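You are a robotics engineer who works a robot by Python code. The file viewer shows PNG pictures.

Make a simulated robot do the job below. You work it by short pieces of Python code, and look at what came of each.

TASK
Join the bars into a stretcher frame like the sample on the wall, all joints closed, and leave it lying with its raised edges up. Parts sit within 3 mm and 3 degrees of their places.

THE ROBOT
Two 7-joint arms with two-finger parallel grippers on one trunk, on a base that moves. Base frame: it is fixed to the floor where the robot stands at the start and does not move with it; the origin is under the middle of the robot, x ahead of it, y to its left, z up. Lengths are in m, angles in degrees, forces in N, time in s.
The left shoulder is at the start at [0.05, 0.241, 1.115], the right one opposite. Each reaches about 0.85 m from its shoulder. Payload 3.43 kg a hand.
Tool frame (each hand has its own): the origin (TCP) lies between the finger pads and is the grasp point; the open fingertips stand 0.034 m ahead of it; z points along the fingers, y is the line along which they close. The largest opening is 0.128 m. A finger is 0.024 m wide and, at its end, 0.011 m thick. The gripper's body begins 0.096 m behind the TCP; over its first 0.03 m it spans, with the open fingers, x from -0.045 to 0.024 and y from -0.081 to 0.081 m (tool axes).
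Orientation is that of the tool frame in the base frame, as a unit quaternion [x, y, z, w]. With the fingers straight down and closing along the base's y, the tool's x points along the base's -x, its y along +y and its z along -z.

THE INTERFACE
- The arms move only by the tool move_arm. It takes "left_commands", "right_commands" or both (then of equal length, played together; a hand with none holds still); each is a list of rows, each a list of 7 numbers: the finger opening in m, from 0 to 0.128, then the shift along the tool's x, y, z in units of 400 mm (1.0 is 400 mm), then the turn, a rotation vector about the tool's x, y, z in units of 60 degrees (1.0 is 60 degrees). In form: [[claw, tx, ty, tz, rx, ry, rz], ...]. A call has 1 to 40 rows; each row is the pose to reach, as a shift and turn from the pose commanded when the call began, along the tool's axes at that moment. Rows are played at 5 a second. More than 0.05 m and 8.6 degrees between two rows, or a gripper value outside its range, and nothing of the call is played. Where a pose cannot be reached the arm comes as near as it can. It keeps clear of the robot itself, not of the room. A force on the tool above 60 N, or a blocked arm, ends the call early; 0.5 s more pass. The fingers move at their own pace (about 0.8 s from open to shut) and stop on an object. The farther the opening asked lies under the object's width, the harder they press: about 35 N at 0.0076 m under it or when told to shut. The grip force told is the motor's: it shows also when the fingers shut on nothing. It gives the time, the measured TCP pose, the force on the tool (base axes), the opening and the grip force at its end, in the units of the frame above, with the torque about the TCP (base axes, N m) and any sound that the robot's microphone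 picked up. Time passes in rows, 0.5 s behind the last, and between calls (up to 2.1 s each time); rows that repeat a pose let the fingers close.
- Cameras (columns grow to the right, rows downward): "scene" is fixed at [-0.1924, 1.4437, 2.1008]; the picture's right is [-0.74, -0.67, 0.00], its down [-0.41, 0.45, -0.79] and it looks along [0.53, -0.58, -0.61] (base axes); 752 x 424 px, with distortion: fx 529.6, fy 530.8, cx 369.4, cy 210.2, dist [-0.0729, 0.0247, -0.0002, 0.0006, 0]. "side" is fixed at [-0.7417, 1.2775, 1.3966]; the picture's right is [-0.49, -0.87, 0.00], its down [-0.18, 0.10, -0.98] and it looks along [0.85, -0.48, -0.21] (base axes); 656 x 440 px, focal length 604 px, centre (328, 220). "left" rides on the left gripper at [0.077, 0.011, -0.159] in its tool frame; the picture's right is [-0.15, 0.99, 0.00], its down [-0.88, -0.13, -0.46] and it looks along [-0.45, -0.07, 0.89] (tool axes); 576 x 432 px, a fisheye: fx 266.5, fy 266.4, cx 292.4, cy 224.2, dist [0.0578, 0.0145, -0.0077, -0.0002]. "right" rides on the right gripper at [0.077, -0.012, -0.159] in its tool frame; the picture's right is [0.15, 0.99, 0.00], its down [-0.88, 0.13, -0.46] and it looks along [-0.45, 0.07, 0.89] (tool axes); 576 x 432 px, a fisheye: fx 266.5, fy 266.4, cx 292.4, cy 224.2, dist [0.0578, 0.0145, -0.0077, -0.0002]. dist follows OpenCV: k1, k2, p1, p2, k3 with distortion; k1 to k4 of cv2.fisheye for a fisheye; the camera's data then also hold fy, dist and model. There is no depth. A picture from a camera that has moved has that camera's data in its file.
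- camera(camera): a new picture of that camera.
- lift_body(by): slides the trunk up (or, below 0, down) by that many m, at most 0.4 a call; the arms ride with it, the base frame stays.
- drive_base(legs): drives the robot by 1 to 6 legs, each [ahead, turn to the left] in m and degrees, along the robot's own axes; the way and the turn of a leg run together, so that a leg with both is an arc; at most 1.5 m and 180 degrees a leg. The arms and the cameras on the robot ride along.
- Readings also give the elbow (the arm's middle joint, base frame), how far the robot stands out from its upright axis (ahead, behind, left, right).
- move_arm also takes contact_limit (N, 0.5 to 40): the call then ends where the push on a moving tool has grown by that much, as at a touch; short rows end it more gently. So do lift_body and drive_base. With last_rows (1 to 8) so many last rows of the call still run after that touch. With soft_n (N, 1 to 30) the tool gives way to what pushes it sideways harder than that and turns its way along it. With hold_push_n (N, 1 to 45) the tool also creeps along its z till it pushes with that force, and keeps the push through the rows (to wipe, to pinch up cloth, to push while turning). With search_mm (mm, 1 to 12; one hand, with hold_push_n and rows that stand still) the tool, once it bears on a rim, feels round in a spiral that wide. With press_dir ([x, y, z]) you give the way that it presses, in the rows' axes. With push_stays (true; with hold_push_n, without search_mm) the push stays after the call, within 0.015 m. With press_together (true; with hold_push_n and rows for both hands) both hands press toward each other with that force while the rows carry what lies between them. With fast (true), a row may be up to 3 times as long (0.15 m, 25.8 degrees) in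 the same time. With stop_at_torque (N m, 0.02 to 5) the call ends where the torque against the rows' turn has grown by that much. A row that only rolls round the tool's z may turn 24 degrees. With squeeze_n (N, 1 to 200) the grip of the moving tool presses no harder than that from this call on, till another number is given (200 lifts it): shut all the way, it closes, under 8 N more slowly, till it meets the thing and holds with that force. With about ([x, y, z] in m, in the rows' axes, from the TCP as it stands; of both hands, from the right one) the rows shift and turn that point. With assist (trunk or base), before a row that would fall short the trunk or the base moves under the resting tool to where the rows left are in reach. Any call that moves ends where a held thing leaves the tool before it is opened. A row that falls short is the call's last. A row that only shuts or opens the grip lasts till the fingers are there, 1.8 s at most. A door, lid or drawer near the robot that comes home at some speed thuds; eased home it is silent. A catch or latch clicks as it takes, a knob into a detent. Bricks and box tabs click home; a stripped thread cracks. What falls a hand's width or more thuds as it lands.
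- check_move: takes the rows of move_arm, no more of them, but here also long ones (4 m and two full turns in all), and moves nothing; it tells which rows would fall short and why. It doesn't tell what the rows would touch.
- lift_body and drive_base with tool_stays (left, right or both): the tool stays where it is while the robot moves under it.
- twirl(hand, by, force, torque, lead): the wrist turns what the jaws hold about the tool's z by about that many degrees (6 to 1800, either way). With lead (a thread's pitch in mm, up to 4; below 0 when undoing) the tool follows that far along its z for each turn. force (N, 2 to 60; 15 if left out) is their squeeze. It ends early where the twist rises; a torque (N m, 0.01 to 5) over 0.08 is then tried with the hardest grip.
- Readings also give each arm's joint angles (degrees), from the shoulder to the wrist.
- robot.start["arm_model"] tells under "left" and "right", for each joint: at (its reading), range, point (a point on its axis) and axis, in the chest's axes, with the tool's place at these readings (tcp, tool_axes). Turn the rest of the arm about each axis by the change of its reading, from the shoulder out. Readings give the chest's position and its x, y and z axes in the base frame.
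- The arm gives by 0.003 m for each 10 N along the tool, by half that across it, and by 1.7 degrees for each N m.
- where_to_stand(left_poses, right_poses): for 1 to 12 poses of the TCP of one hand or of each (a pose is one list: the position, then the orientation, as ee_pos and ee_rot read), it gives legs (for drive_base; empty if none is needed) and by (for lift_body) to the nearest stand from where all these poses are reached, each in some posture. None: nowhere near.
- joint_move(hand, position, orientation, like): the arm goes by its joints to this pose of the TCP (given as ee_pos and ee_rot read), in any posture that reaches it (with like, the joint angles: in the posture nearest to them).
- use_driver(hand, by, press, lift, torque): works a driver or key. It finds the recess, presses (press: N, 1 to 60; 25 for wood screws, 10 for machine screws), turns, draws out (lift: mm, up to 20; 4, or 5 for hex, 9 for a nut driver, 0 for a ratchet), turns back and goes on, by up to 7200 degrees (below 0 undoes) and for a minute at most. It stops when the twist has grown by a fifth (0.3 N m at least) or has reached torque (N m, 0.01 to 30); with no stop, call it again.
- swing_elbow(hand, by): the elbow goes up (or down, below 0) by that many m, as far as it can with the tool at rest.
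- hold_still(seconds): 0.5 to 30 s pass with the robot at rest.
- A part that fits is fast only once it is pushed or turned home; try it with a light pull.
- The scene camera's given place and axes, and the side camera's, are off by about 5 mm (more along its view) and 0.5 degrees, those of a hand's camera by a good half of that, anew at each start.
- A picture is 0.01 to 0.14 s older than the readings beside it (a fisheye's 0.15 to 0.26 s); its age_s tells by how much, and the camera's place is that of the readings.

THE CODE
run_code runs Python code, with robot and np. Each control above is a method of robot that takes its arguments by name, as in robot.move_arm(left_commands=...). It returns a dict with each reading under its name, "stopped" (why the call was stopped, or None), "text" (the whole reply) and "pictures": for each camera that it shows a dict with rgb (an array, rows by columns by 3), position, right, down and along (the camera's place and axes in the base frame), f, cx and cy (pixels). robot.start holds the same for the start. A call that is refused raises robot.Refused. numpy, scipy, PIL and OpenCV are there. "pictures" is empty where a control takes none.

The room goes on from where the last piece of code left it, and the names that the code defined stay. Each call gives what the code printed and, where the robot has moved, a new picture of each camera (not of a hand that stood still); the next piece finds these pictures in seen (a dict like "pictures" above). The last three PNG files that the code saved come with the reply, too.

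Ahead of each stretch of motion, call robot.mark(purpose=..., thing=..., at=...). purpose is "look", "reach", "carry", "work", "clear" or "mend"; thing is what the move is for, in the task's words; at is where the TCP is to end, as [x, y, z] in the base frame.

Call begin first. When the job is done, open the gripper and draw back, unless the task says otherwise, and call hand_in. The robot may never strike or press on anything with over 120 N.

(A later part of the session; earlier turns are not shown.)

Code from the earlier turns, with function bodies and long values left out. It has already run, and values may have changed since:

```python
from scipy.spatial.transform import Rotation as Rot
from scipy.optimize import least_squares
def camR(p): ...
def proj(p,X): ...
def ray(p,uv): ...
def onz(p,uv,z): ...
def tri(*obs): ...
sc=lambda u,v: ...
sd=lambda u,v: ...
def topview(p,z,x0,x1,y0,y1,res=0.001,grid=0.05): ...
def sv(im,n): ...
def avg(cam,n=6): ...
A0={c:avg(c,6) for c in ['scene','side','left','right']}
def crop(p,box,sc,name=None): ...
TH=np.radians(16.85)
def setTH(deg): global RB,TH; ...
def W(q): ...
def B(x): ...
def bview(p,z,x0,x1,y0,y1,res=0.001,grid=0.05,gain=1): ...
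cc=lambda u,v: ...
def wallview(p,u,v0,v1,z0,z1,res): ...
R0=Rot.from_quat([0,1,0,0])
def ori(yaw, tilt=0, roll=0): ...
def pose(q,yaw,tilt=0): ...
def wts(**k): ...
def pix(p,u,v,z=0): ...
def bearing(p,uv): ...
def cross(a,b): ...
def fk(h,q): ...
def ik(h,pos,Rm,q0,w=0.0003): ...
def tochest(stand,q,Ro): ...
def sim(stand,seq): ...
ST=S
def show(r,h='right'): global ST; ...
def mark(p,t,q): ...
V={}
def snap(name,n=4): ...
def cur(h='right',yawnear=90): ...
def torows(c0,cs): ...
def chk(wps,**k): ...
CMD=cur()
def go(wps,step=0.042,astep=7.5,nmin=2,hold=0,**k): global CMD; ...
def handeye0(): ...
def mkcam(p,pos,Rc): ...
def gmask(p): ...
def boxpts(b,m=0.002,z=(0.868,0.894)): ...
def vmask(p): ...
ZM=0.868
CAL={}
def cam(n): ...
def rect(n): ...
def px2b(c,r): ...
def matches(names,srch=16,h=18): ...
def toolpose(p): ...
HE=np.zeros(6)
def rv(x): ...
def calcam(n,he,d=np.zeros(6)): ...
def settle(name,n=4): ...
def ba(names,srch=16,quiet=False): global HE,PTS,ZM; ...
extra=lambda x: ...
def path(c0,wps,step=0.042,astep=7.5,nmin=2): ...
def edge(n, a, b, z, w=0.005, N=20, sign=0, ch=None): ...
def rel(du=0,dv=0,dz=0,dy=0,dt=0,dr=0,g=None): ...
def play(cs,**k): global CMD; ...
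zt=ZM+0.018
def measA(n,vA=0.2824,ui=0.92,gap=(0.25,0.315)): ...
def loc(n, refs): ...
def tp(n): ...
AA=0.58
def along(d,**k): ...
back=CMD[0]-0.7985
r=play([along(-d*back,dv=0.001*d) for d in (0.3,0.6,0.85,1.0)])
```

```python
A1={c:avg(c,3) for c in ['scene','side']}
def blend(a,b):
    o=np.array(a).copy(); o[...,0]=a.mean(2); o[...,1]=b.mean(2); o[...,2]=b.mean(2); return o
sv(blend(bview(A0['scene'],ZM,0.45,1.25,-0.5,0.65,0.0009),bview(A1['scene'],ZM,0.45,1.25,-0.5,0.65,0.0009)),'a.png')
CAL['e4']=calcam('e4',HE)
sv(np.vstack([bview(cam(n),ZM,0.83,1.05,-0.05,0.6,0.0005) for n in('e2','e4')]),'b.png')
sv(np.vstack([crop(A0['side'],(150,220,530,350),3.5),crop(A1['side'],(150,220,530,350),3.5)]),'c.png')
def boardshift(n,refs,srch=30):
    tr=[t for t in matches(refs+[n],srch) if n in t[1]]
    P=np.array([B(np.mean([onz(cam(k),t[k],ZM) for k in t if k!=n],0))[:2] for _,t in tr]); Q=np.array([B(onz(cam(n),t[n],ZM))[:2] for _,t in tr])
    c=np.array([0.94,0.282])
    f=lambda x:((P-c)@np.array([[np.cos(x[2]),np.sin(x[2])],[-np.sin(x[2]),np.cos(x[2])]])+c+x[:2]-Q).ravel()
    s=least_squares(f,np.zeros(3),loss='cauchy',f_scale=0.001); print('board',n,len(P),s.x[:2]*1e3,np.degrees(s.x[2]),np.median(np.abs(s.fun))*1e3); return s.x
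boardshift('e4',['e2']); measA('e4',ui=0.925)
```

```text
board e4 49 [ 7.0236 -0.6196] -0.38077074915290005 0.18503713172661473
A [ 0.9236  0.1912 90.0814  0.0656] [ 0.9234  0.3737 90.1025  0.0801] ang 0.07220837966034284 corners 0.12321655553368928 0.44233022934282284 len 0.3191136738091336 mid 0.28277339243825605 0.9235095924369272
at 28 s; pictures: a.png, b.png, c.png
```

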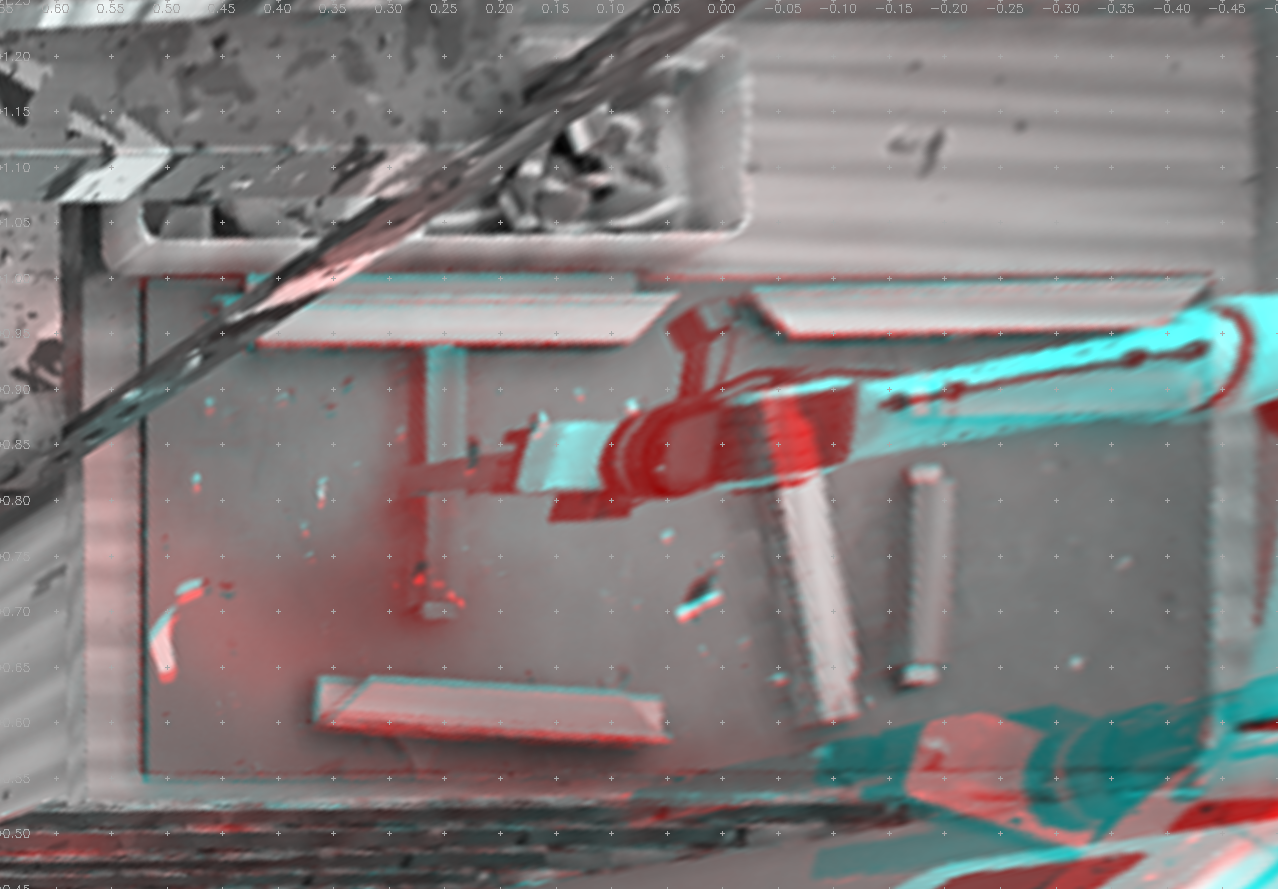

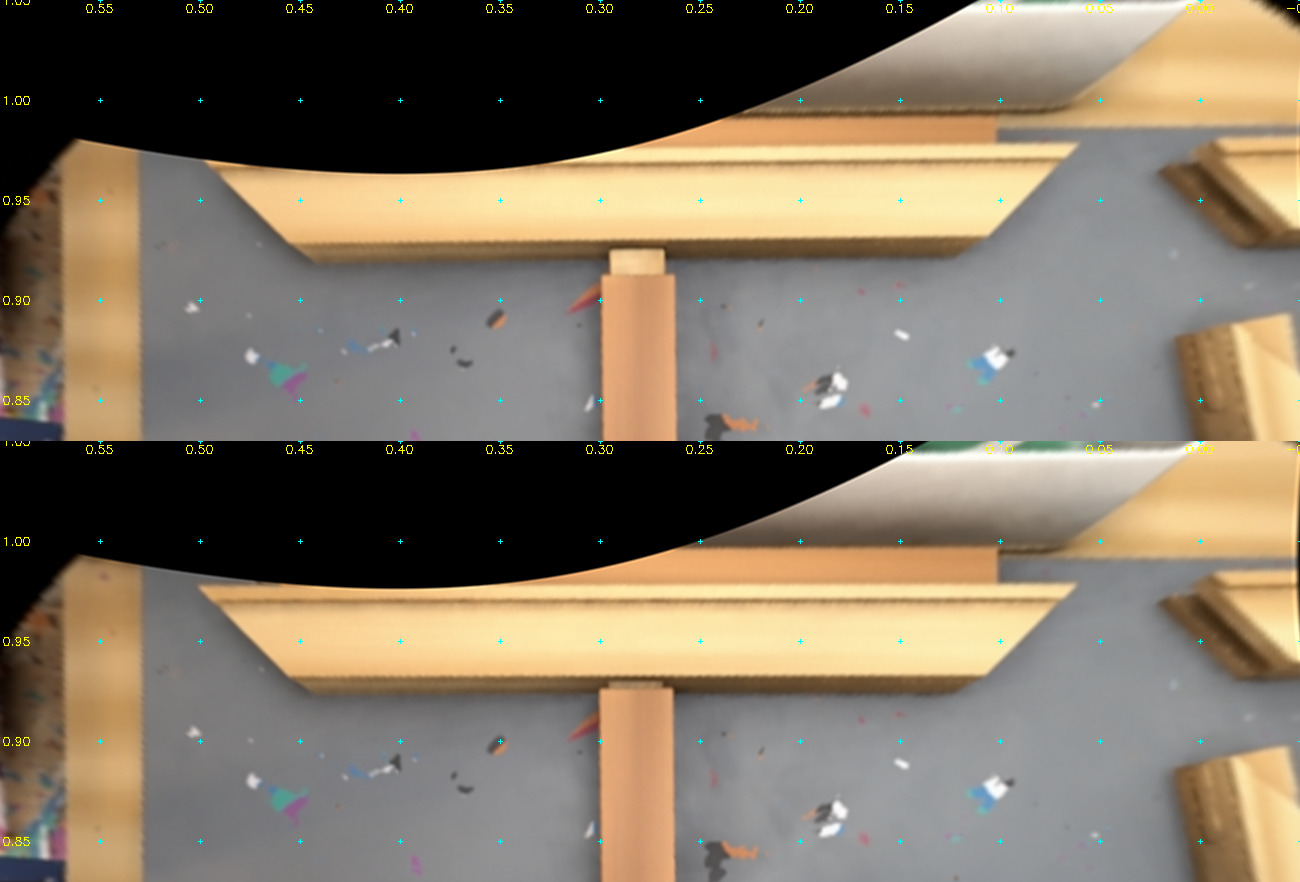

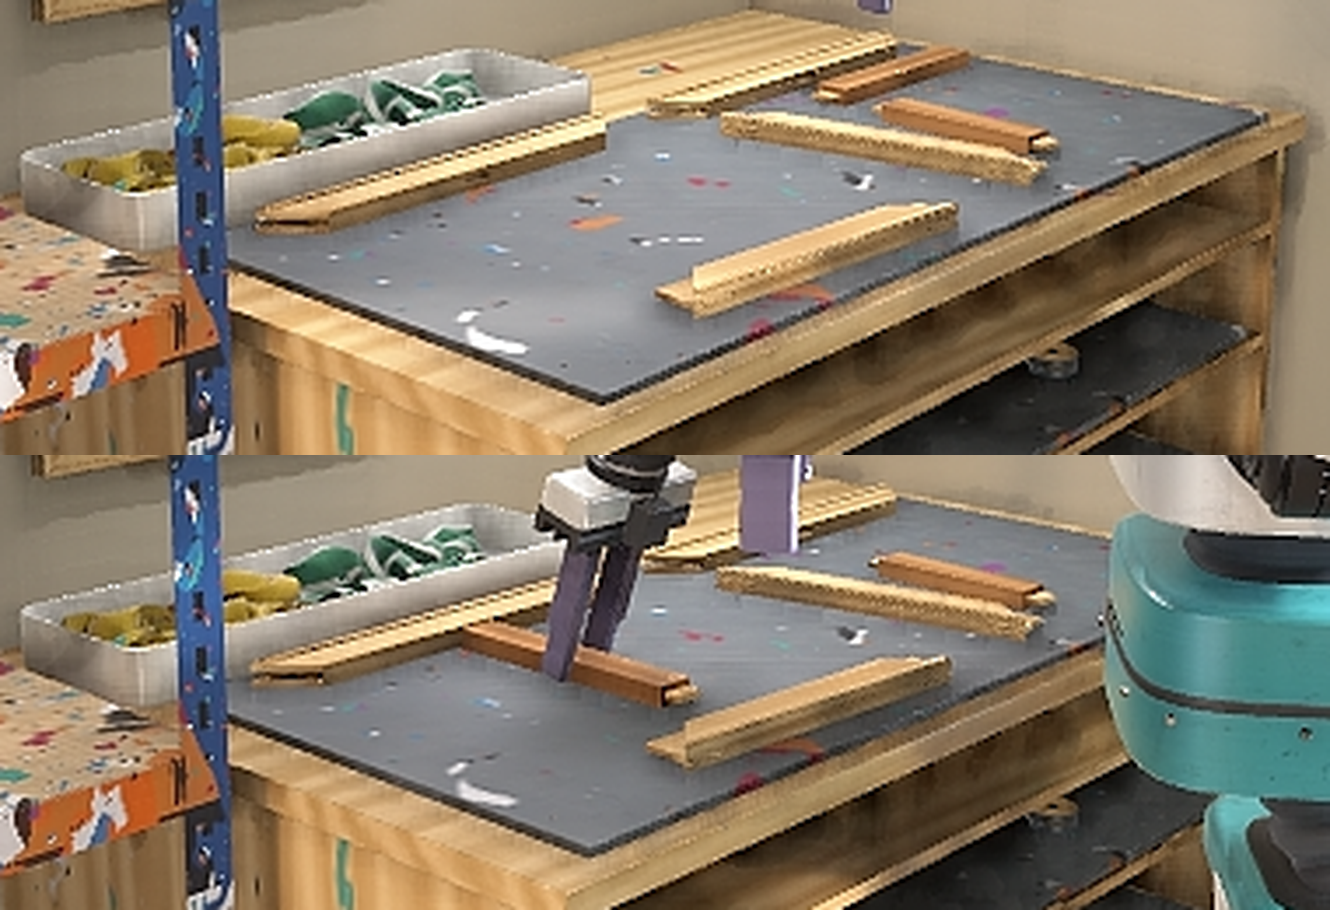

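```python
CML=cur('left',0); print(CML)
AA=0.2
# fingertip at (0.578,0.475)
tl=20; tgt=[0.578-0.034*np.sin(np.radians(tl)),0.475,ZM+0.0356+0.012,0,tl,0,0.0]
cl=path(CML,[[0.50,0.51,1.0,6,16,0,0.0],tgt]); n=len(cl); print(n)
fr=np.clip((np.arange(1,n+1))/8,0,1)
cr=[along(-0.0125*f,dz=0.0003*f) for f in fr]
lr=torows(CML,cl); rr=torows(CMD,cr)
t=robot.check_move(left_commands=lr,right_commands=rr)['text']; print(t)
if 'every row is in reach' in t:
    mark('mend','work board and cross brace',tgt[:3])
    r=robot.move_arm(left_commands=lr,right_commands=rr); show(r,'left'); show(r); CML=np.array(cl[-1]); CMD=np.array(cr[-1])
    p=settle('e5'); boardshift('e5',['e2']); measA('e5',ui=0.922)
    pl=robot.camera(camera='left')['pictures']['left']
    sv(bview(pl,ZM,0.48,0.75,0.3,0.65,0.0004),'a.png')
    sv(bview(cam('e5'),zt,0.85,1.0,0.05,0.51,0.00035),'b.png')
```

```text
[ 0.2822  0.6868  1.1947 35.5326  0.1025  0.0513  0.128 ]
14
left hand would fall short: row 12, 13, 14 (row 12: joint 1, 2 at its end (1 is at the shoulder); short by 0.007 m and 0.0 degrees; another posture of the arm reaches the last pose; with assist the robot looks for a place from which the rows are in reach)
at 28 s; pictures: scene, side
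```

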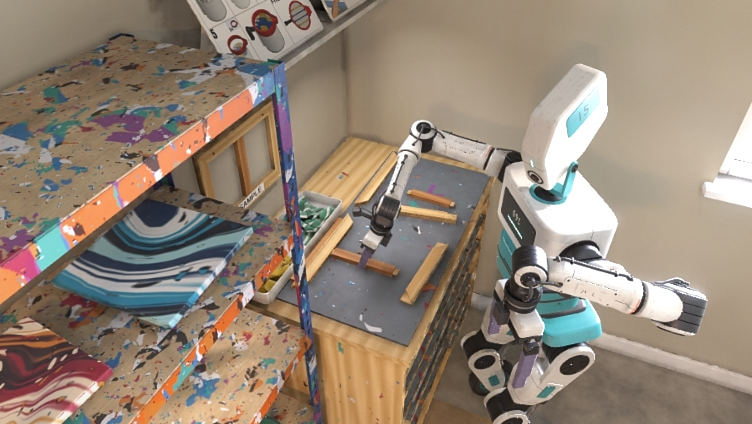

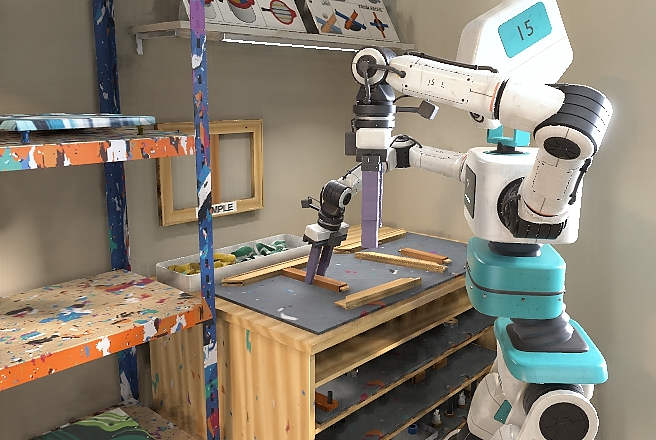

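```python
low=list(tgt); low[2]-=0.025
for wps in ([tgt],[[0.40,0.60,1.0,15,20,0,0.0],[0.52,0.50,0.95,3,20,0,0],tgt],[[0.33,0.66,1.0,25,22,0,0.0],[0.50,0.52,0.945,3,22,0,0],tgt]):
    cl=path(CML,wps+[low]); print(len(cl),robot.check_move(left_commands=torows(CML,cl))['text'])
stand=(0.2405,0.157,35.5,1.175)
a,b,Rc=tochest(stand,tgt[:3],ori(0,tl))
for q0 in([70,30,-80,100,80,-80,30],[-50,140,60,100,120,-70,40]):
    q,e=ik('left',a,b,np.array(q0,float)); print(np.round(q),e,B(Rc@fk('left',q)[2][3])+[stand[0],stand[1],stand[3]])
```

```text
15 left hand would fall short: row 12, 13, 14, 15 (row 12: joint 1, 2 at its end (1 is at the shoulder); short by 0.011 m and 0.0 degrees; another posture of the arm reaches the last pose; with assist the robot looks for a place from which the rows are in reach)
15 left hand would fall short: row 13, 14, 15 (row 13: joint 1, 2 at its end (1 is at the shoulder); short by 0.03 m and 1.0 degrees; another posture of the arm reaches the last pose; with assist the robot looks for a place from which the rows are in reach)
16 every row is in reach
[ 74.  36. -80. 116.  65. -81.  43.] 1.6526762276275484e-06 [0.2533 0.6637 1.1058]
[-65. 146.  55. 119.  81. -46.  51.] 0.025801097269170445 [0.2487 0.6554 1.277 ]
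at 28 s; pictures: scene, side
```

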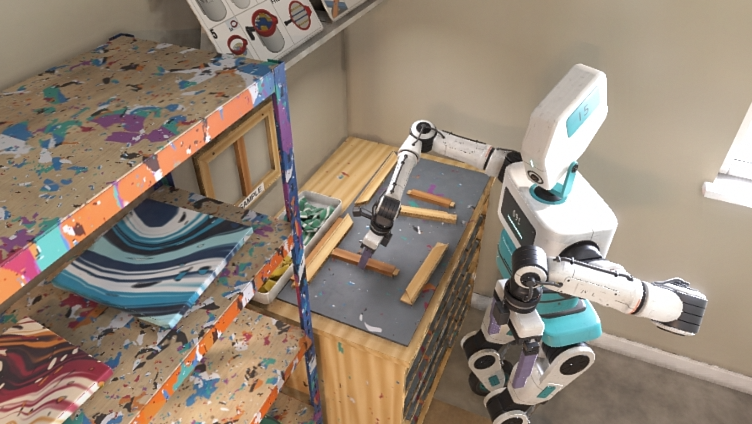

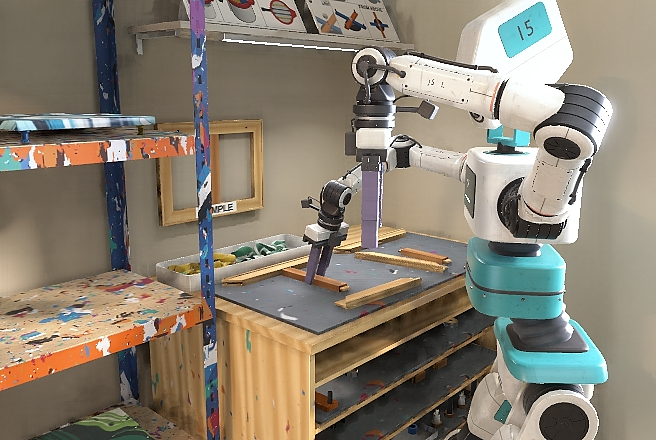

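```python
cl=path(CML,[[0.33,0.66,1.0,25,22,0,0.0],[0.50,0.52,0.945,3,22,0,0],tgt]); n=len(cl)
fr=np.clip((np.arange(1,n+1))/7,0,1)
cr=[along(-0.0125*f,dz=0.0003*f) for f in fr]
lr=torows(CML,cl); rr=torows(CMD,cr)
t=robot.check_move(left_commands=lr,right_commands=rr)['text']; print(t)
if 'every row is in reach' in t:
    mark('mend','work board and cross brace',tgt[:3])
    r=robot.move_arm(left_commands=lr,right_commands=rr); show(r,'left'); show(r); CML=np.array(cl[-1]); CMD=np.array(cr[-1])
    p=settle('e5'); boardshift('e5',['e2']); measA('e5',ui=0.922)
    pl=robot.camera(camera='left')['pictures']['left']
    sv(bview(pl,ZM,0.48,0.75,0.3,0.65,0.0004),'a.png')
    sv(bview(cam('e5'),zt,0.85,1.0,0.05,0.51,0.00035),'b.png')
```

```text
every row is in reach
t 31.9 stop: None | pos [0.5665 0.4737 0.9121] yaw,tilt,roll [ 0.03 19.96 -0.15] | F [-1.   0.3  0.4] T [-0.01  0.   -0.02] | w 0.0 26.9
   q [52.2, 27.1, -54.9, 115.5, 52.0, -99.5, 32.6] elbow [0.2525 0.6226 1.0118] chest [0.2412 0.1561 1.1746]
    left joints allow a turn about the tool's z of [220.0, -150.0]
    right joints allow a turn about the tool's z of [250.0, -90.0]
t 31.9 stop: None | pos [0.7861 0.2808 0.9063] yaw,tilt,roll [-179.38  -18.16   -0.13] | F [ 0.5 -0.1 -0.6] T [ 0.02  0.09 -0.01] | w 0.0329 35.3
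   q [102.9, 37.4, -115.2, 102.5, 78.0, -74.1, -77.6] elbow [ 0.7278 -0.0051  1.2252] chest [0.2412 0.1561 1.1746]
    left joints allow a turn about the tool's z of [220.0, -150.0]
    right joints allow a turn about the tool's z of [250.0, -90.0]
t 32.4 stop: None | pos [0.7862 0.2808 0.9062] yaw,tilt,roll [-179.38  -18.16   -0.13] | F [ 0.5 -0.7 -0.9] T [-0.   -0.01  0.  ] | w 0.0329 35.2
   q [102.9, 37.4, -115.2, 102.5, 78.0, -74.1, -77.6] elbow [ 0.7278 -0.0051  1.2252] chest [0.2413 0.156  1.1746]
    left_mean force [0.23, 0.1, -0.02]
    right_mean force [0.07, 0.29, -1.05]
board e5 54 [ 7.4052 -1.8809] -0.4994935268986496 0.1453312685881468
A [ 0.923   0.1912 89.9026  0.0492] [ 0.9234  0.3737 89.8864  0.0623] ang -0.14284701193672047 corners 0.12188610488915524 0.4419284584797424 len 0.32004235359058714 mid 0.2819072816844488 0.9231961469214599
at 32 s; pictures: scene, right, left, side, a.png, b.png
```

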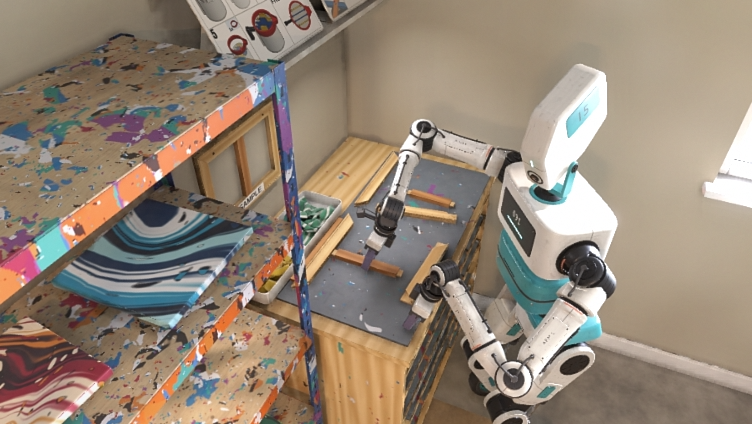

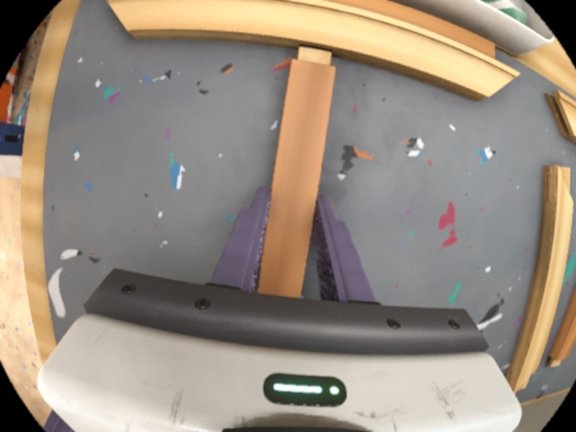

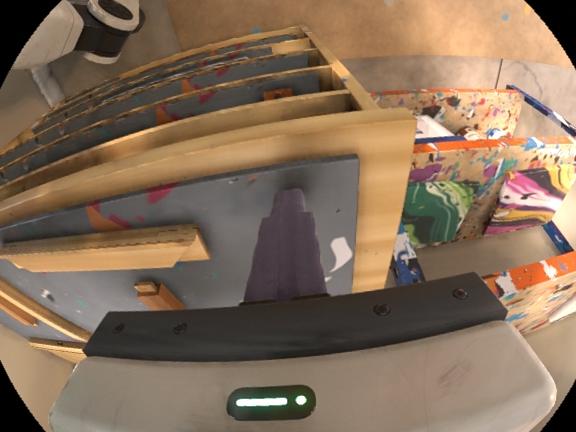

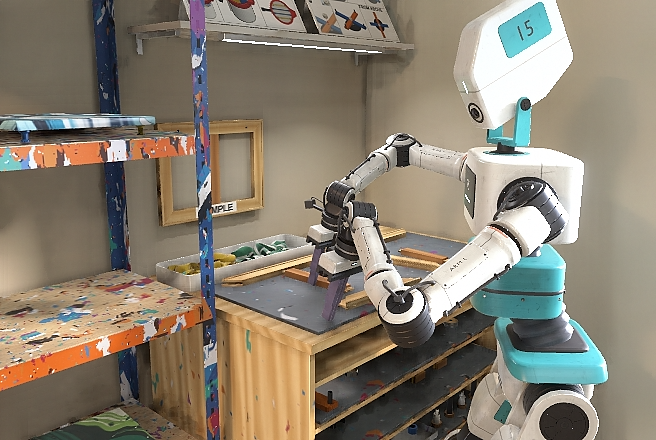

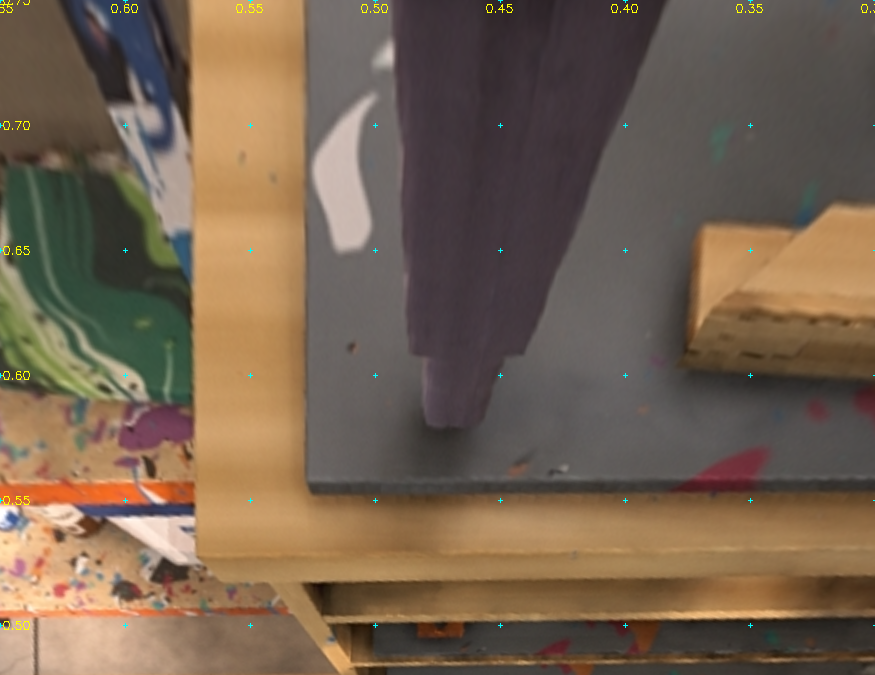

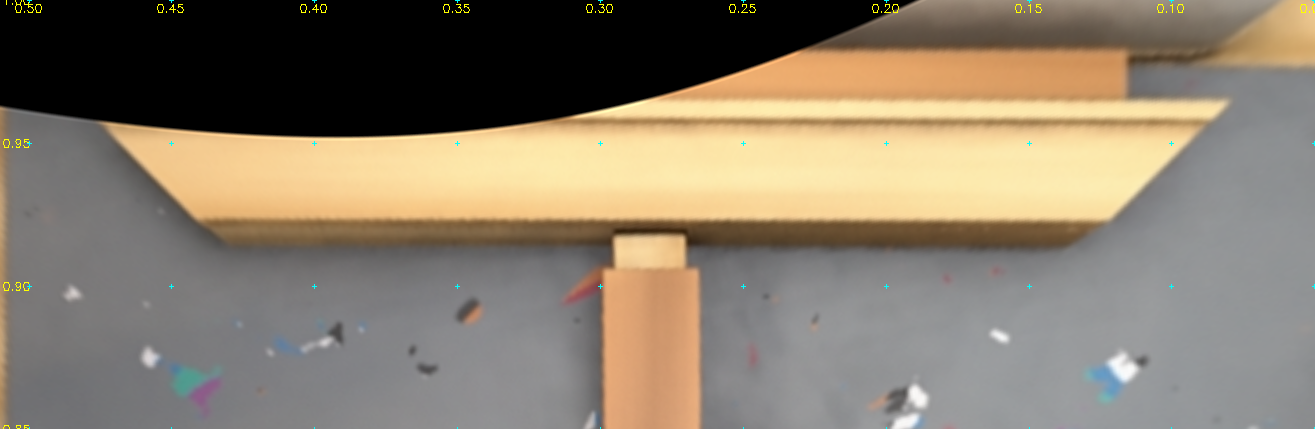

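```python
dn=[float(x) for x in ori(*CML[3:6]).inv().apply([0,0,-1])]
cl=[CML+[0,0,-d,0,0,0,0] for d in (0.003,0.006,0.008,0.008,0.008,0.008)]
mark('work','work board',[0.5665,0.475,0.90])
r=robot.move_arm(left_commands=torows(CML,cl),hold_push_n=25,press_dir=dn,push_stays=True); show(r,'left'); show(r)
p=settle('e6'); show(ST,'left')
boardshift('e6',['e5'],12); measA('e6',ui=0.923)
print(edge('e6',(0.81,0.2992),(0.89,0.2992),zt,w=0.004,sign=-1),edge('e6',(0.81,0.2655),(0.89,0.2655),zt,w=0.004,sign=1))
sv(np.hstack([crop(V['e5'],(275,15,355,85),8),crop(V['e6'],(275,15,355,85),8)]),'b.png')
```

```text
t 33.8 stop: None | pos [0.5659 0.4742 0.9049] yaw,tilt,roll [ 0.03 20.68 -0.28] | F [-5.6 -0.2 25.5] T [0.01 0.19 0.02] | w 0.0 26.2
   q [51.0, 27.5, -55.4, 115.5, 50.6, -98.0, 32.2] elbow [0.2532 0.6217 1.0063] chest [0.2396 0.156  1.1747]
    left_mean force [-6.22, -1.53, 27.37]
    left_still pressing with 25
    right_mean force [0.33, 0.23, -0.74]
    left joints allow a turn about the tool's z of [220.0, -160.0]
t 33.8 stop: None | pos [0.7839 0.2811 0.9056] yaw,tilt,roll [-179.4   -18.18   -0.01] | F [ 0.3  0.4 -0.5] T [ 0.01  0.03 -0.02] | w 0.0329 34.7
   q [102.9, 37.4, -115.3, 102.5, 77.9, -74.1, -77.6] elbow [ 0.7284 -0.0061  1.2228] chest [0.2396 0.156  1.1747]
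    left_mean force [-6.22, -1.53, 27.37]
    left_still pressing with 25
    right_mean force [0.33, 0.23, -0.74]
    left joints allow a turn about the tool's z of [220.0, -160.0]
t 34.3 stop: None | pos [0.7839 0.2811 0.906 ] yaw,tilt,roll [-179.4   -18.18   -0.01] | F [-0.7 -0.4 -0.9] T [0.03 0.01 0.01] | w 0.0329 35.3
   q [102.9, 37.4, -115.2, 102.5, 77.9, -74.1, -77.6] elbow [ 0.7284 -0.0061  1.2228] chest [0.2396 0.156  1.1747]
    left_mean force [-5.55, -1.4, 24.64]
    left_still pressing with 25
    right_mean force [0.06, 0.21, -1.0]
t 34.3 stop: None | pos [0.5659 0.4742 0.9049] yaw,tilt,roll [ 0.03 20.68 -0.28] | F [-5.7 -0.1 24.9] T [0.04 0.18 0.02] | w 0.0 27.2
   q [51.0, 27.5, -55.4, 115.5, 50.6, -98.0, 32.1] elbow [0.2532 0.6217 1.0063] chest [0.2396 0.156  1.1747]
    left_mean force [-5.55, -1.4, 24.64]
    left_still pressing with 25
    right_mean force [0.06, 0.21, -1.0]
board e6 55 [-0.6992  0.5076] 0.062426715323087155 0.36913950055833533
A [ 0.9218  0.1912 89.9074  0.0442] [ 0.9221  0.3737 89.9338  0.0615] ang -0.09104534826736757 corners 0.12306107482143867 0.44148780329429893 len 0.31842672847286024 mid 0.2822744390578688 0.9219597210264482
[0.85   0.2983 0.5801 0.0667] [0.85   0.2645 0.5986 0.1022]
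at 34 s; pictures: scene, left, side, b.png
```

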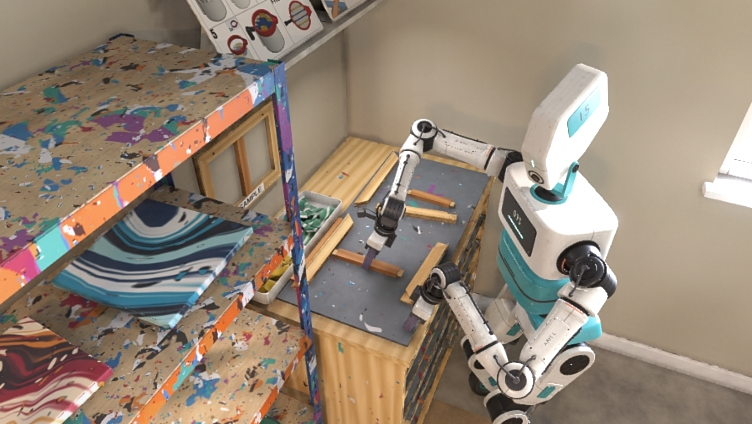

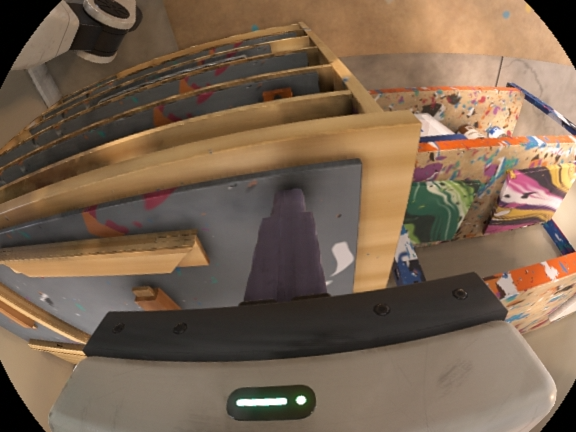

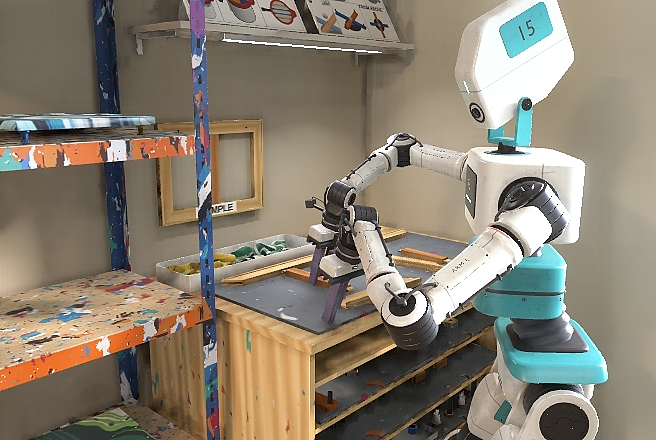

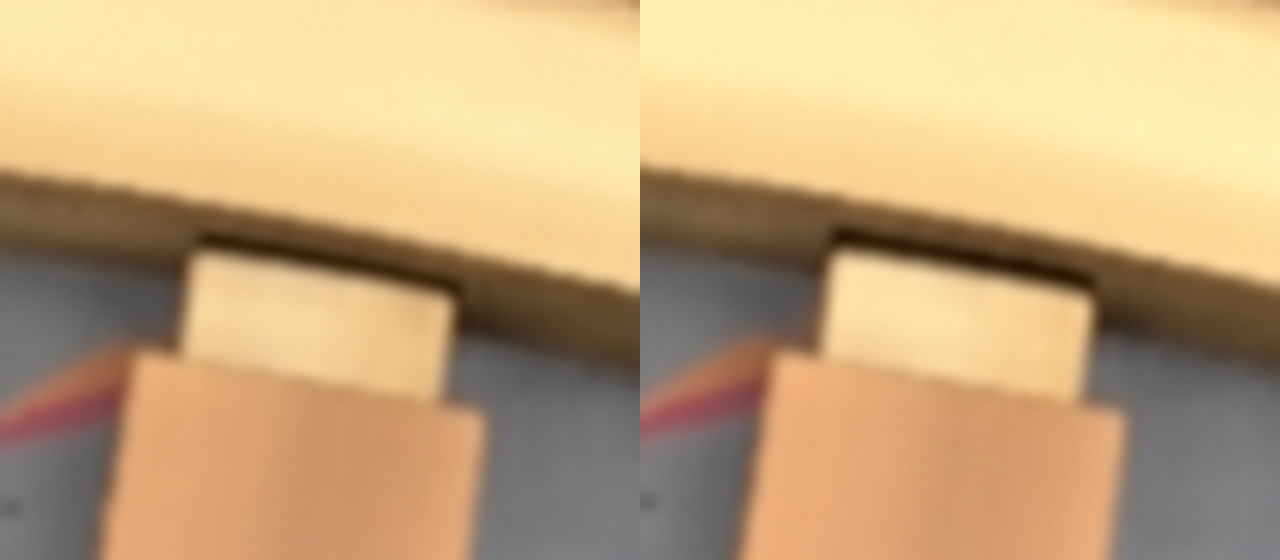

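```python
AA=0.13
mark('work','cross brace',[0.807,0.2822,0.906])
r=play([along(d,dv=0.0011,dy=-0.45) for d in (0.001,0.003,0.006,0.009,0.012,0.015,0.018,0.020,0.0215)],contact_limit=15)
p=settle('e7'); loc('e7',['e5']); measA('e7',ui=0.925)
sv(np.hstack([crop(V['e3'],(275,15,355,85),8),crop(V['e7'],(275,15,355,85),8)]),'b.png')
```

```text
t 37.1 stop: None | pos [0.8056 0.2835 0.9054] yaw,tilt,roll [-179.91  -18.08    0.2 ] | F [ 0.  -1.9  1.9] T [-0.08  0.19  0.01] | w 0.0329 34.6
   q [102.0, 37.2, -114.8, 97.6, 78.8, -73.3, -81.7] elbow [ 0.73   -0.0029  1.2189] chest [0.2394 0.156  1.1748]
    left_still pressing with 25
    right joints allow a turn about the tool's z of [260.0, -90.0]
   CMD [  0.8075   0.2833   0.9053 179.9    -18.35     0.2      0.    ]
t 37.6 stop: None | pos [0.8056 0.2835 0.9054] yaw,tilt,roll [-179.91  -18.08    0.2 ] | F [ 0.9 -1.3  1.5] T [-0.06  0.24 -0.01] | w 0.0329 35.0
   q [102.0, 37.2, -114.8, 97.6, 78.8, -73.3, -81.6] elbow [ 0.73   -0.0029  1.2189] chest [0.2395 0.156  1.1747]
    left_mean force [-4.75, -1.1, 24.02]
    left_still pressing with 25
    right_mean force [0.68, -1.03, 1.86]
loc e7 46 rms 0.1 d [ 0.93 -0.37  0.77] [-0.13 -0.05 -0.05] -> [  0.807    0.2832   0.9058 180.0708 -18.1041   0.0459]
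A [ 0.9284  0.1912 89.9854  0.0423] [ 0.9283  0.3737 90.0418  0.0377] ang 0.014127726455303411 corners 0.12356573802014162 0.4413967886369851 len 0.31783105061684347 mid 0.2824812633285634 0.9283524922912341
at 38 s; pictures: scene, right, side, b.png
```

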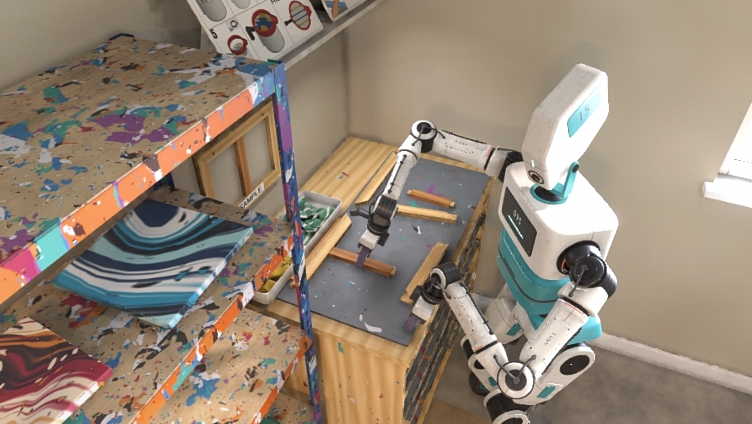

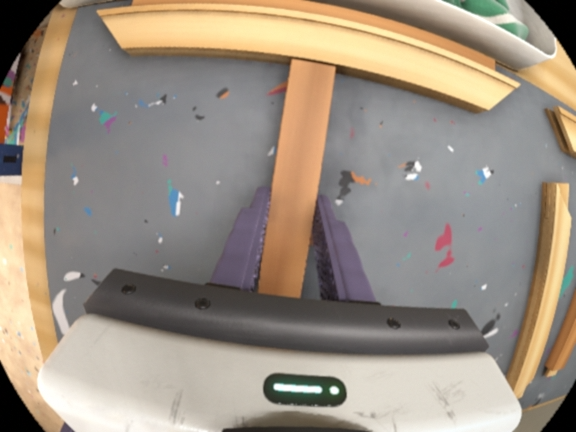

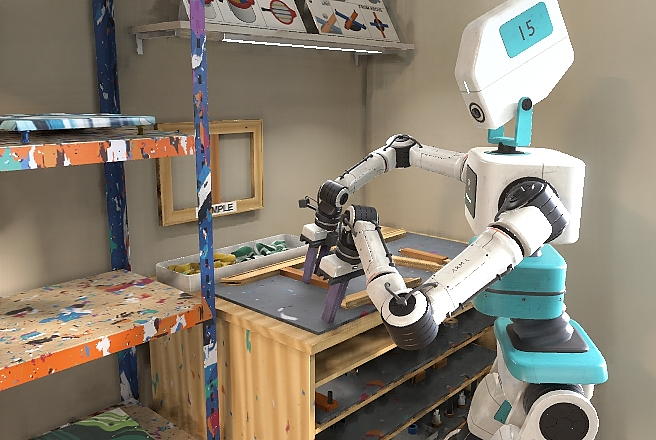

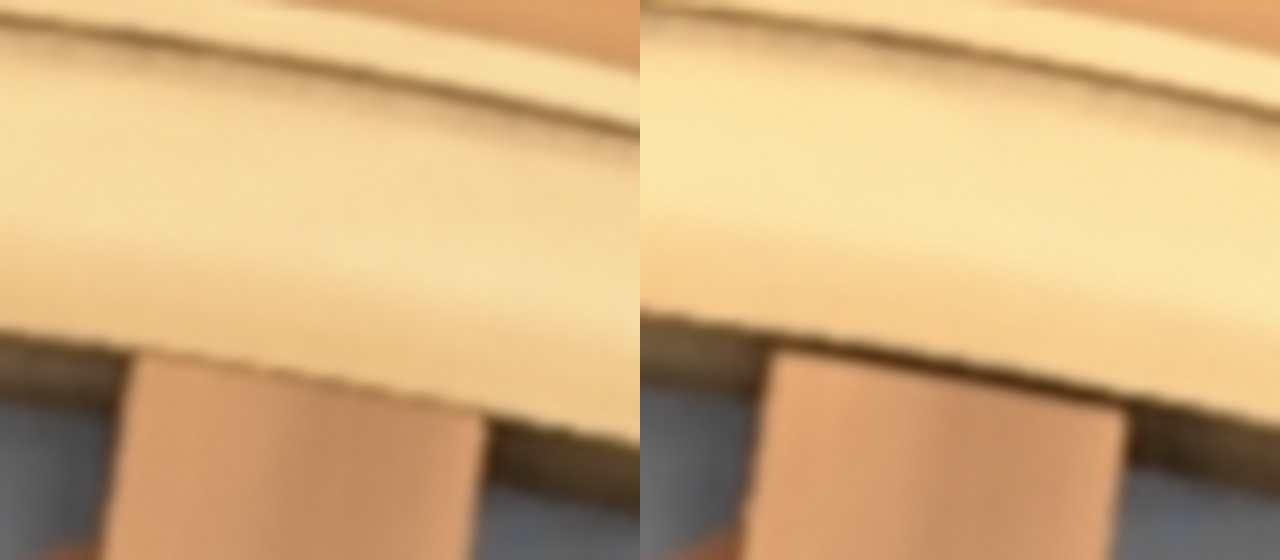

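```python
C0=CMD.copy()
r=play([along(0.013*f,dv=-0.0015*f,dt=-0.2-0.5*f) for f in np.arange(1,11)/10],contact_limit=20)
p=settle('e8'); boardshift('e8',['e5'],16); measA('e8',ui=0.928)
sv(np.hstack([crop(V['e3'],(275,15,355,85),8),crop(V['e8'],(275,15,355,85),8)]),'b.png')
```

```text
t 39.9 stop: None | pos [0.8082 0.2826 0.9056] yaw,tilt,roll [-179.89  -18.06    0.08] | F [-19.9  -2.6   1. ] T [-0.04  0.33 -0.16] | w 0.0329 35.6
   q [101.8, 37.3, -114.7, 97.0, 78.9, -73.3, -82.5] elbow [ 0.7302 -0.0049  1.2193] chest [0.2381 0.1568 1.1755]
    left_still pressing with 25
    right joints allow a turn about the tool's z of [260.0, -90.0]
   CMD [  0.8205   0.2818   0.9053 179.9    -19.05     0.2      0.    ]
t 40.4 stop: None | pos [0.8082 0.2826 0.9056] yaw,tilt,roll [-179.88  -18.04   -0.04] | F [-18.3  -1.9   1.9] T [-0.01  0.35 -0.14] | w 0.0329 34.9
   q [101.7, 37.2, -114.7, 96.9, 79.0, -73.4, -82.6] elbow [ 0.7277 -0.0048  1.2193] chest [0.2382 0.1568 1.1755]
    left_mean force [-2.9, 0.09, 23.37]
    left_still pressing with 25
    right_mean force [-17.24, -7.94, 1.48]
board e8 46 [-0.7267  0.5989] -0.05090984026156042 0.10406828082955288
A [ 0.9288  0.1912 90.0759  0.0569] [ 0.9286  0.3737 90.0906  0.0585] ang 0.0706386322764125 corners 0.12256007436158861 0.4423056376722002 len 0.3197455633106116 mid 0.2824328560168944 0.9286925211364176
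at 40 s; pictures: scene, side, b.png
```

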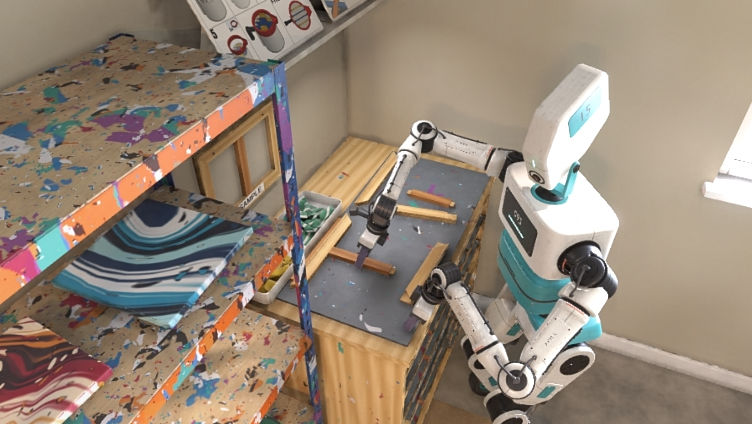

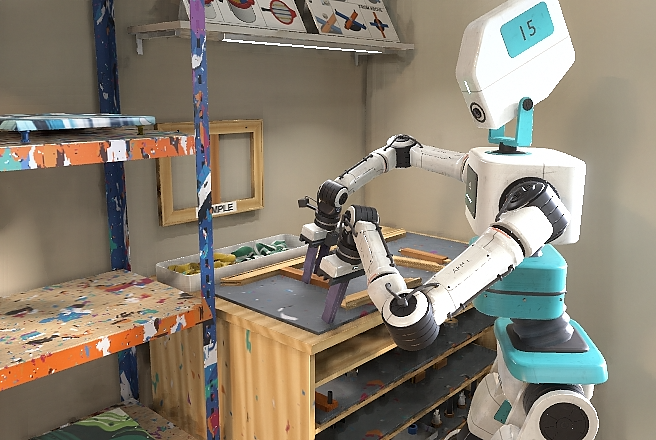

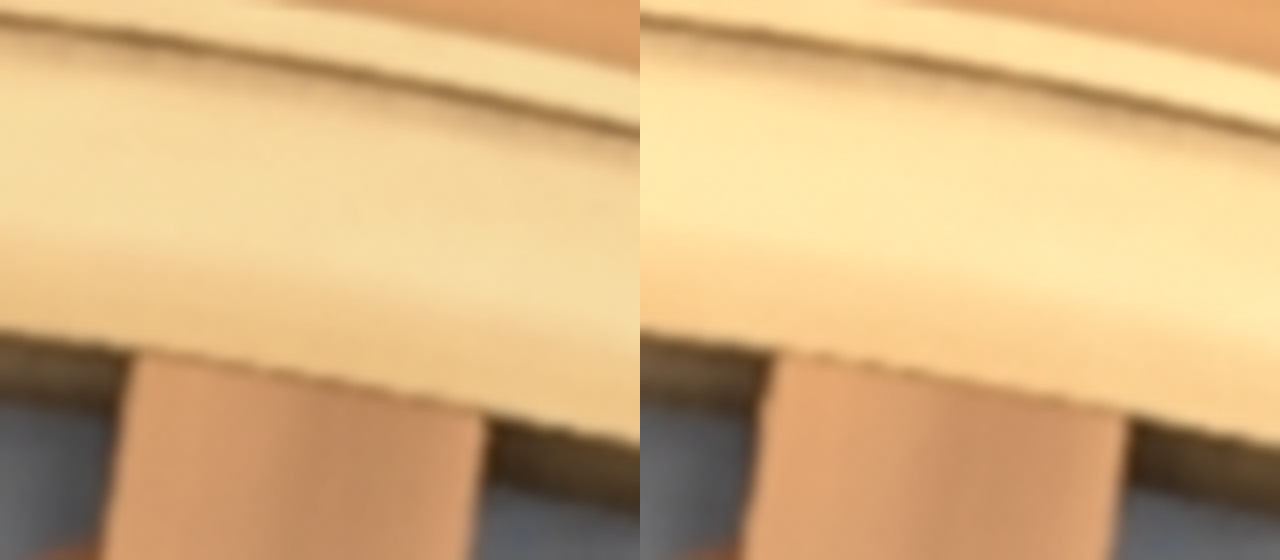

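```python
tg=C0+[-0.0028,-0.0003,0.0004,0,-0.2,0,0]
r=play([CMD+(tg-CMD)*f for f in(0.3,0.55,0.75,0.9,1)])
p=settle('e9'); loc('e9',['e5']); measA('e9',ui=0.926)
sv(np.hstack([crop(V['e8'],(275,0,355,85),8),crop(V['e9'],(275,0,355,85),8)]),'b.png')
```

```text
t 41.7 stop: None | pos [0.8044 0.283  0.9056] yaw,tilt,roll [-179.8   -18.69    0.32] | F [-0.3  0.2 -1.5] T [ 0.01 -0.03  0.01] | w 0.0329 34.7
   q [101.8, 37.4, -114.6, 98.8, 77.6, -73.6, -80.5] elbow [ 0.7284 -0.0028  1.221 ] chest [0.239  0.1568 1.1744]
    left_still pressing with 25
    right joints allow a turn about the tool's z of [260.0, -90.0]
   CMD [  0.8047   0.283    0.9057 179.9    -18.55     0.2      0.    ]
t 42.2 stop: None | pos [0.8044 0.2829 0.9057] yaw,tilt,roll [-179.8   -18.69    0.32] | F [ 0.3 -0.3 -0.8] T [-0.01  0.03 -0.01] | w 0.0329 35.0
   q [101.8, 37.5, -114.6, 98.8, 77.6, -73.5, -80.5] elbow [ 0.7302 -0.0037  1.2197] chest [0.239  0.1568 1.1744]
    left_mean force [-5.41, -1.25, 25.41]
    left_still pressing with 25
    right_mean force [-0.39, -0.01, -0.69]
loc e9 47 rms 0.08 d [ 0.4  -0.17  0.77] [-0.05 -0.07 -0.06] -> [  0.8044   0.2828   0.9059 180.1239 -18.7708   0.2813]
A [ 0.9276  0.1912 90.5352  0.046 ] [ 0.926   0.3737 90.5814  0.0515] ang 0.5101678997740515 corners 0.122547625075472 0.4425458160379833 len 0.3199981909625113 mid 0.28254672055672764 0.9267716387895635
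at 42 s; pictures: scene, right, side, b.png
```

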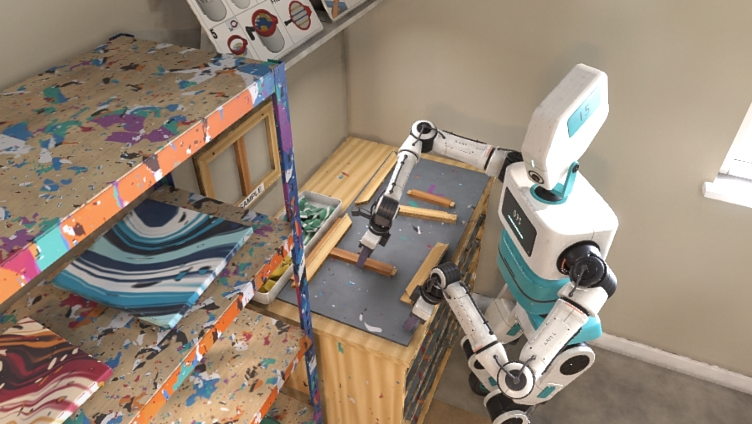

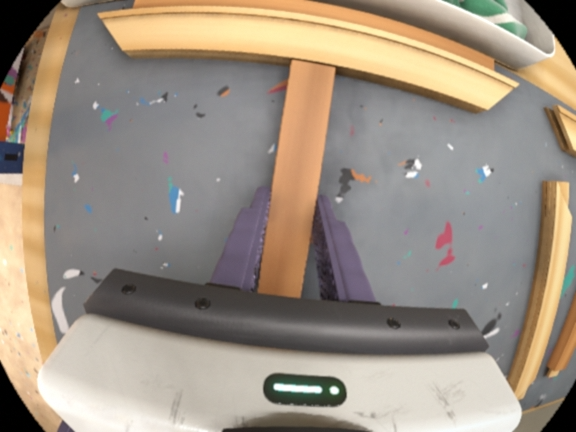

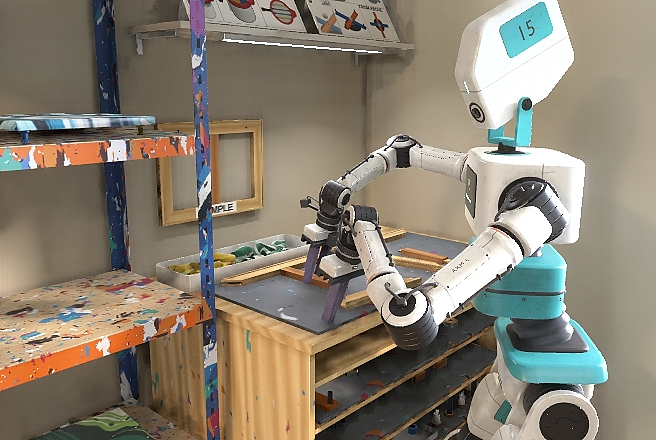

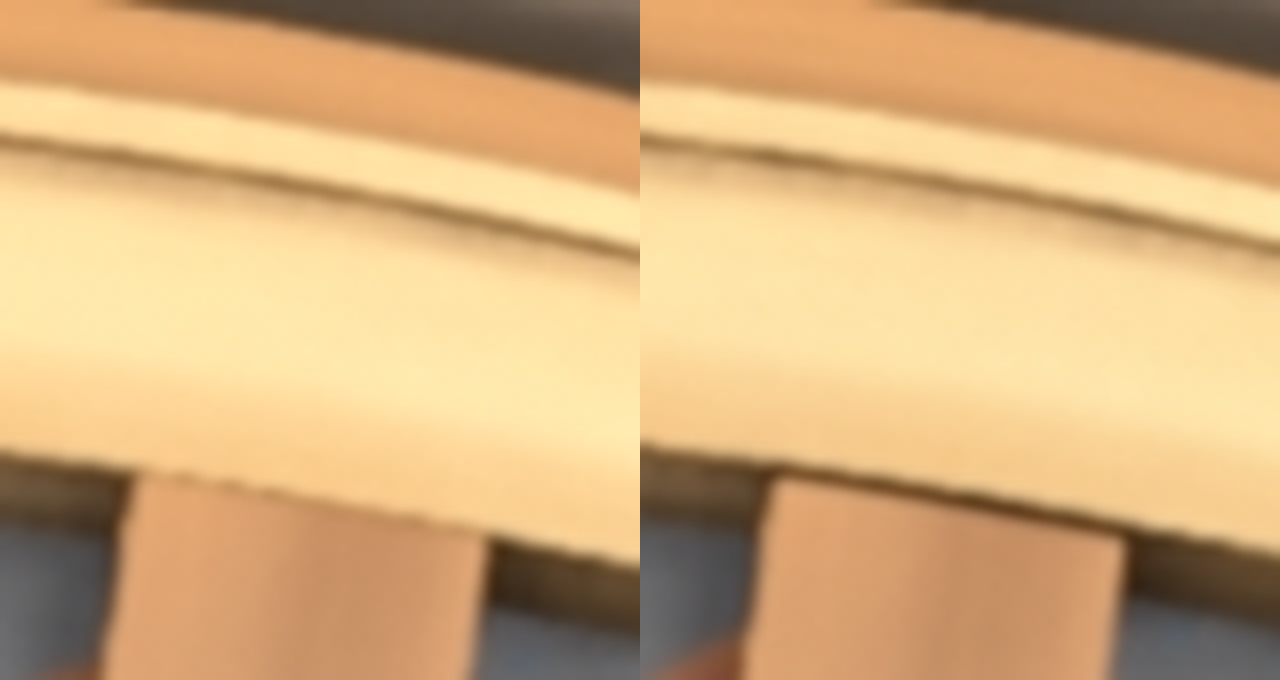

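```python
r=play([along(-d) for d in(0.0015,0.003,0.004)])
p=settle('e10'); loc('e10',['e5']); measA('e10',ui=0.924)
sv(np.hstack([crop(V['e9'],(275,0,355,85),8),crop(V['e10'],(275,0,355,85),8)]),'b.png')
```

```text
t 43.1 stop: None | pos [0.7997 0.2834 0.9063] yaw,tilt,roll [-179.79  -18.45    0.24] | F [ 0.4 -0.  -0.3] T [ 0.   -0.03  0.02] | w 0.0329 34.8
   q [101.9, 37.3, -114.4, 99.4, 77.7, -74.0, -80.0] elbow [ 0.7293 -0.0023  1.2221] chest [0.239  0.1568 1.1744]
    left_still pressing with 25
    right joints allow a turn about the tool's z of [260.0, -90.0]
   CMD [  0.8007   0.283    0.9057 179.9    -18.55     0.2      0.    ]
t 43.6 stop: None | pos [0.7997 0.2834 0.9063] yaw,tilt,roll [-179.79  -18.45    0.24] | F [-0.9  0.1  0.3] T [-0.01 -0.09  0.01] | w 0.0329 35.1
   q [101.9, 37.4, -114.4, 99.5, 77.7, -73.9, -80.0] elbow [ 0.7293 -0.0023  1.2221] chest [0.239  0.1568 1.1744]
    left_mean force [-5.66, -1.64, 25.65]
    left_still pressing with 25
    right_mean force [0.15, 0.28, -0.51]
loc e10 53 rms 0.08 d [ 0.15 -0.51  0.48] [-0.08 -0.06 -0.04] -> [  0.7997   0.283    0.9063 180.2139 -18.5875   0.1182]
A [ 0.9266  0.1912 90.5874  0.0608] [ 0.9245  0.3737 90.6567  0.0557] ang 0.6498754169429113 corners 0.12263842119644318 0.44264695083159505 len 0.32000852963515186 mid 0.2826426860140191 0.9255428144654849
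at 44 s; pictures: scene, right, side, b.png
```

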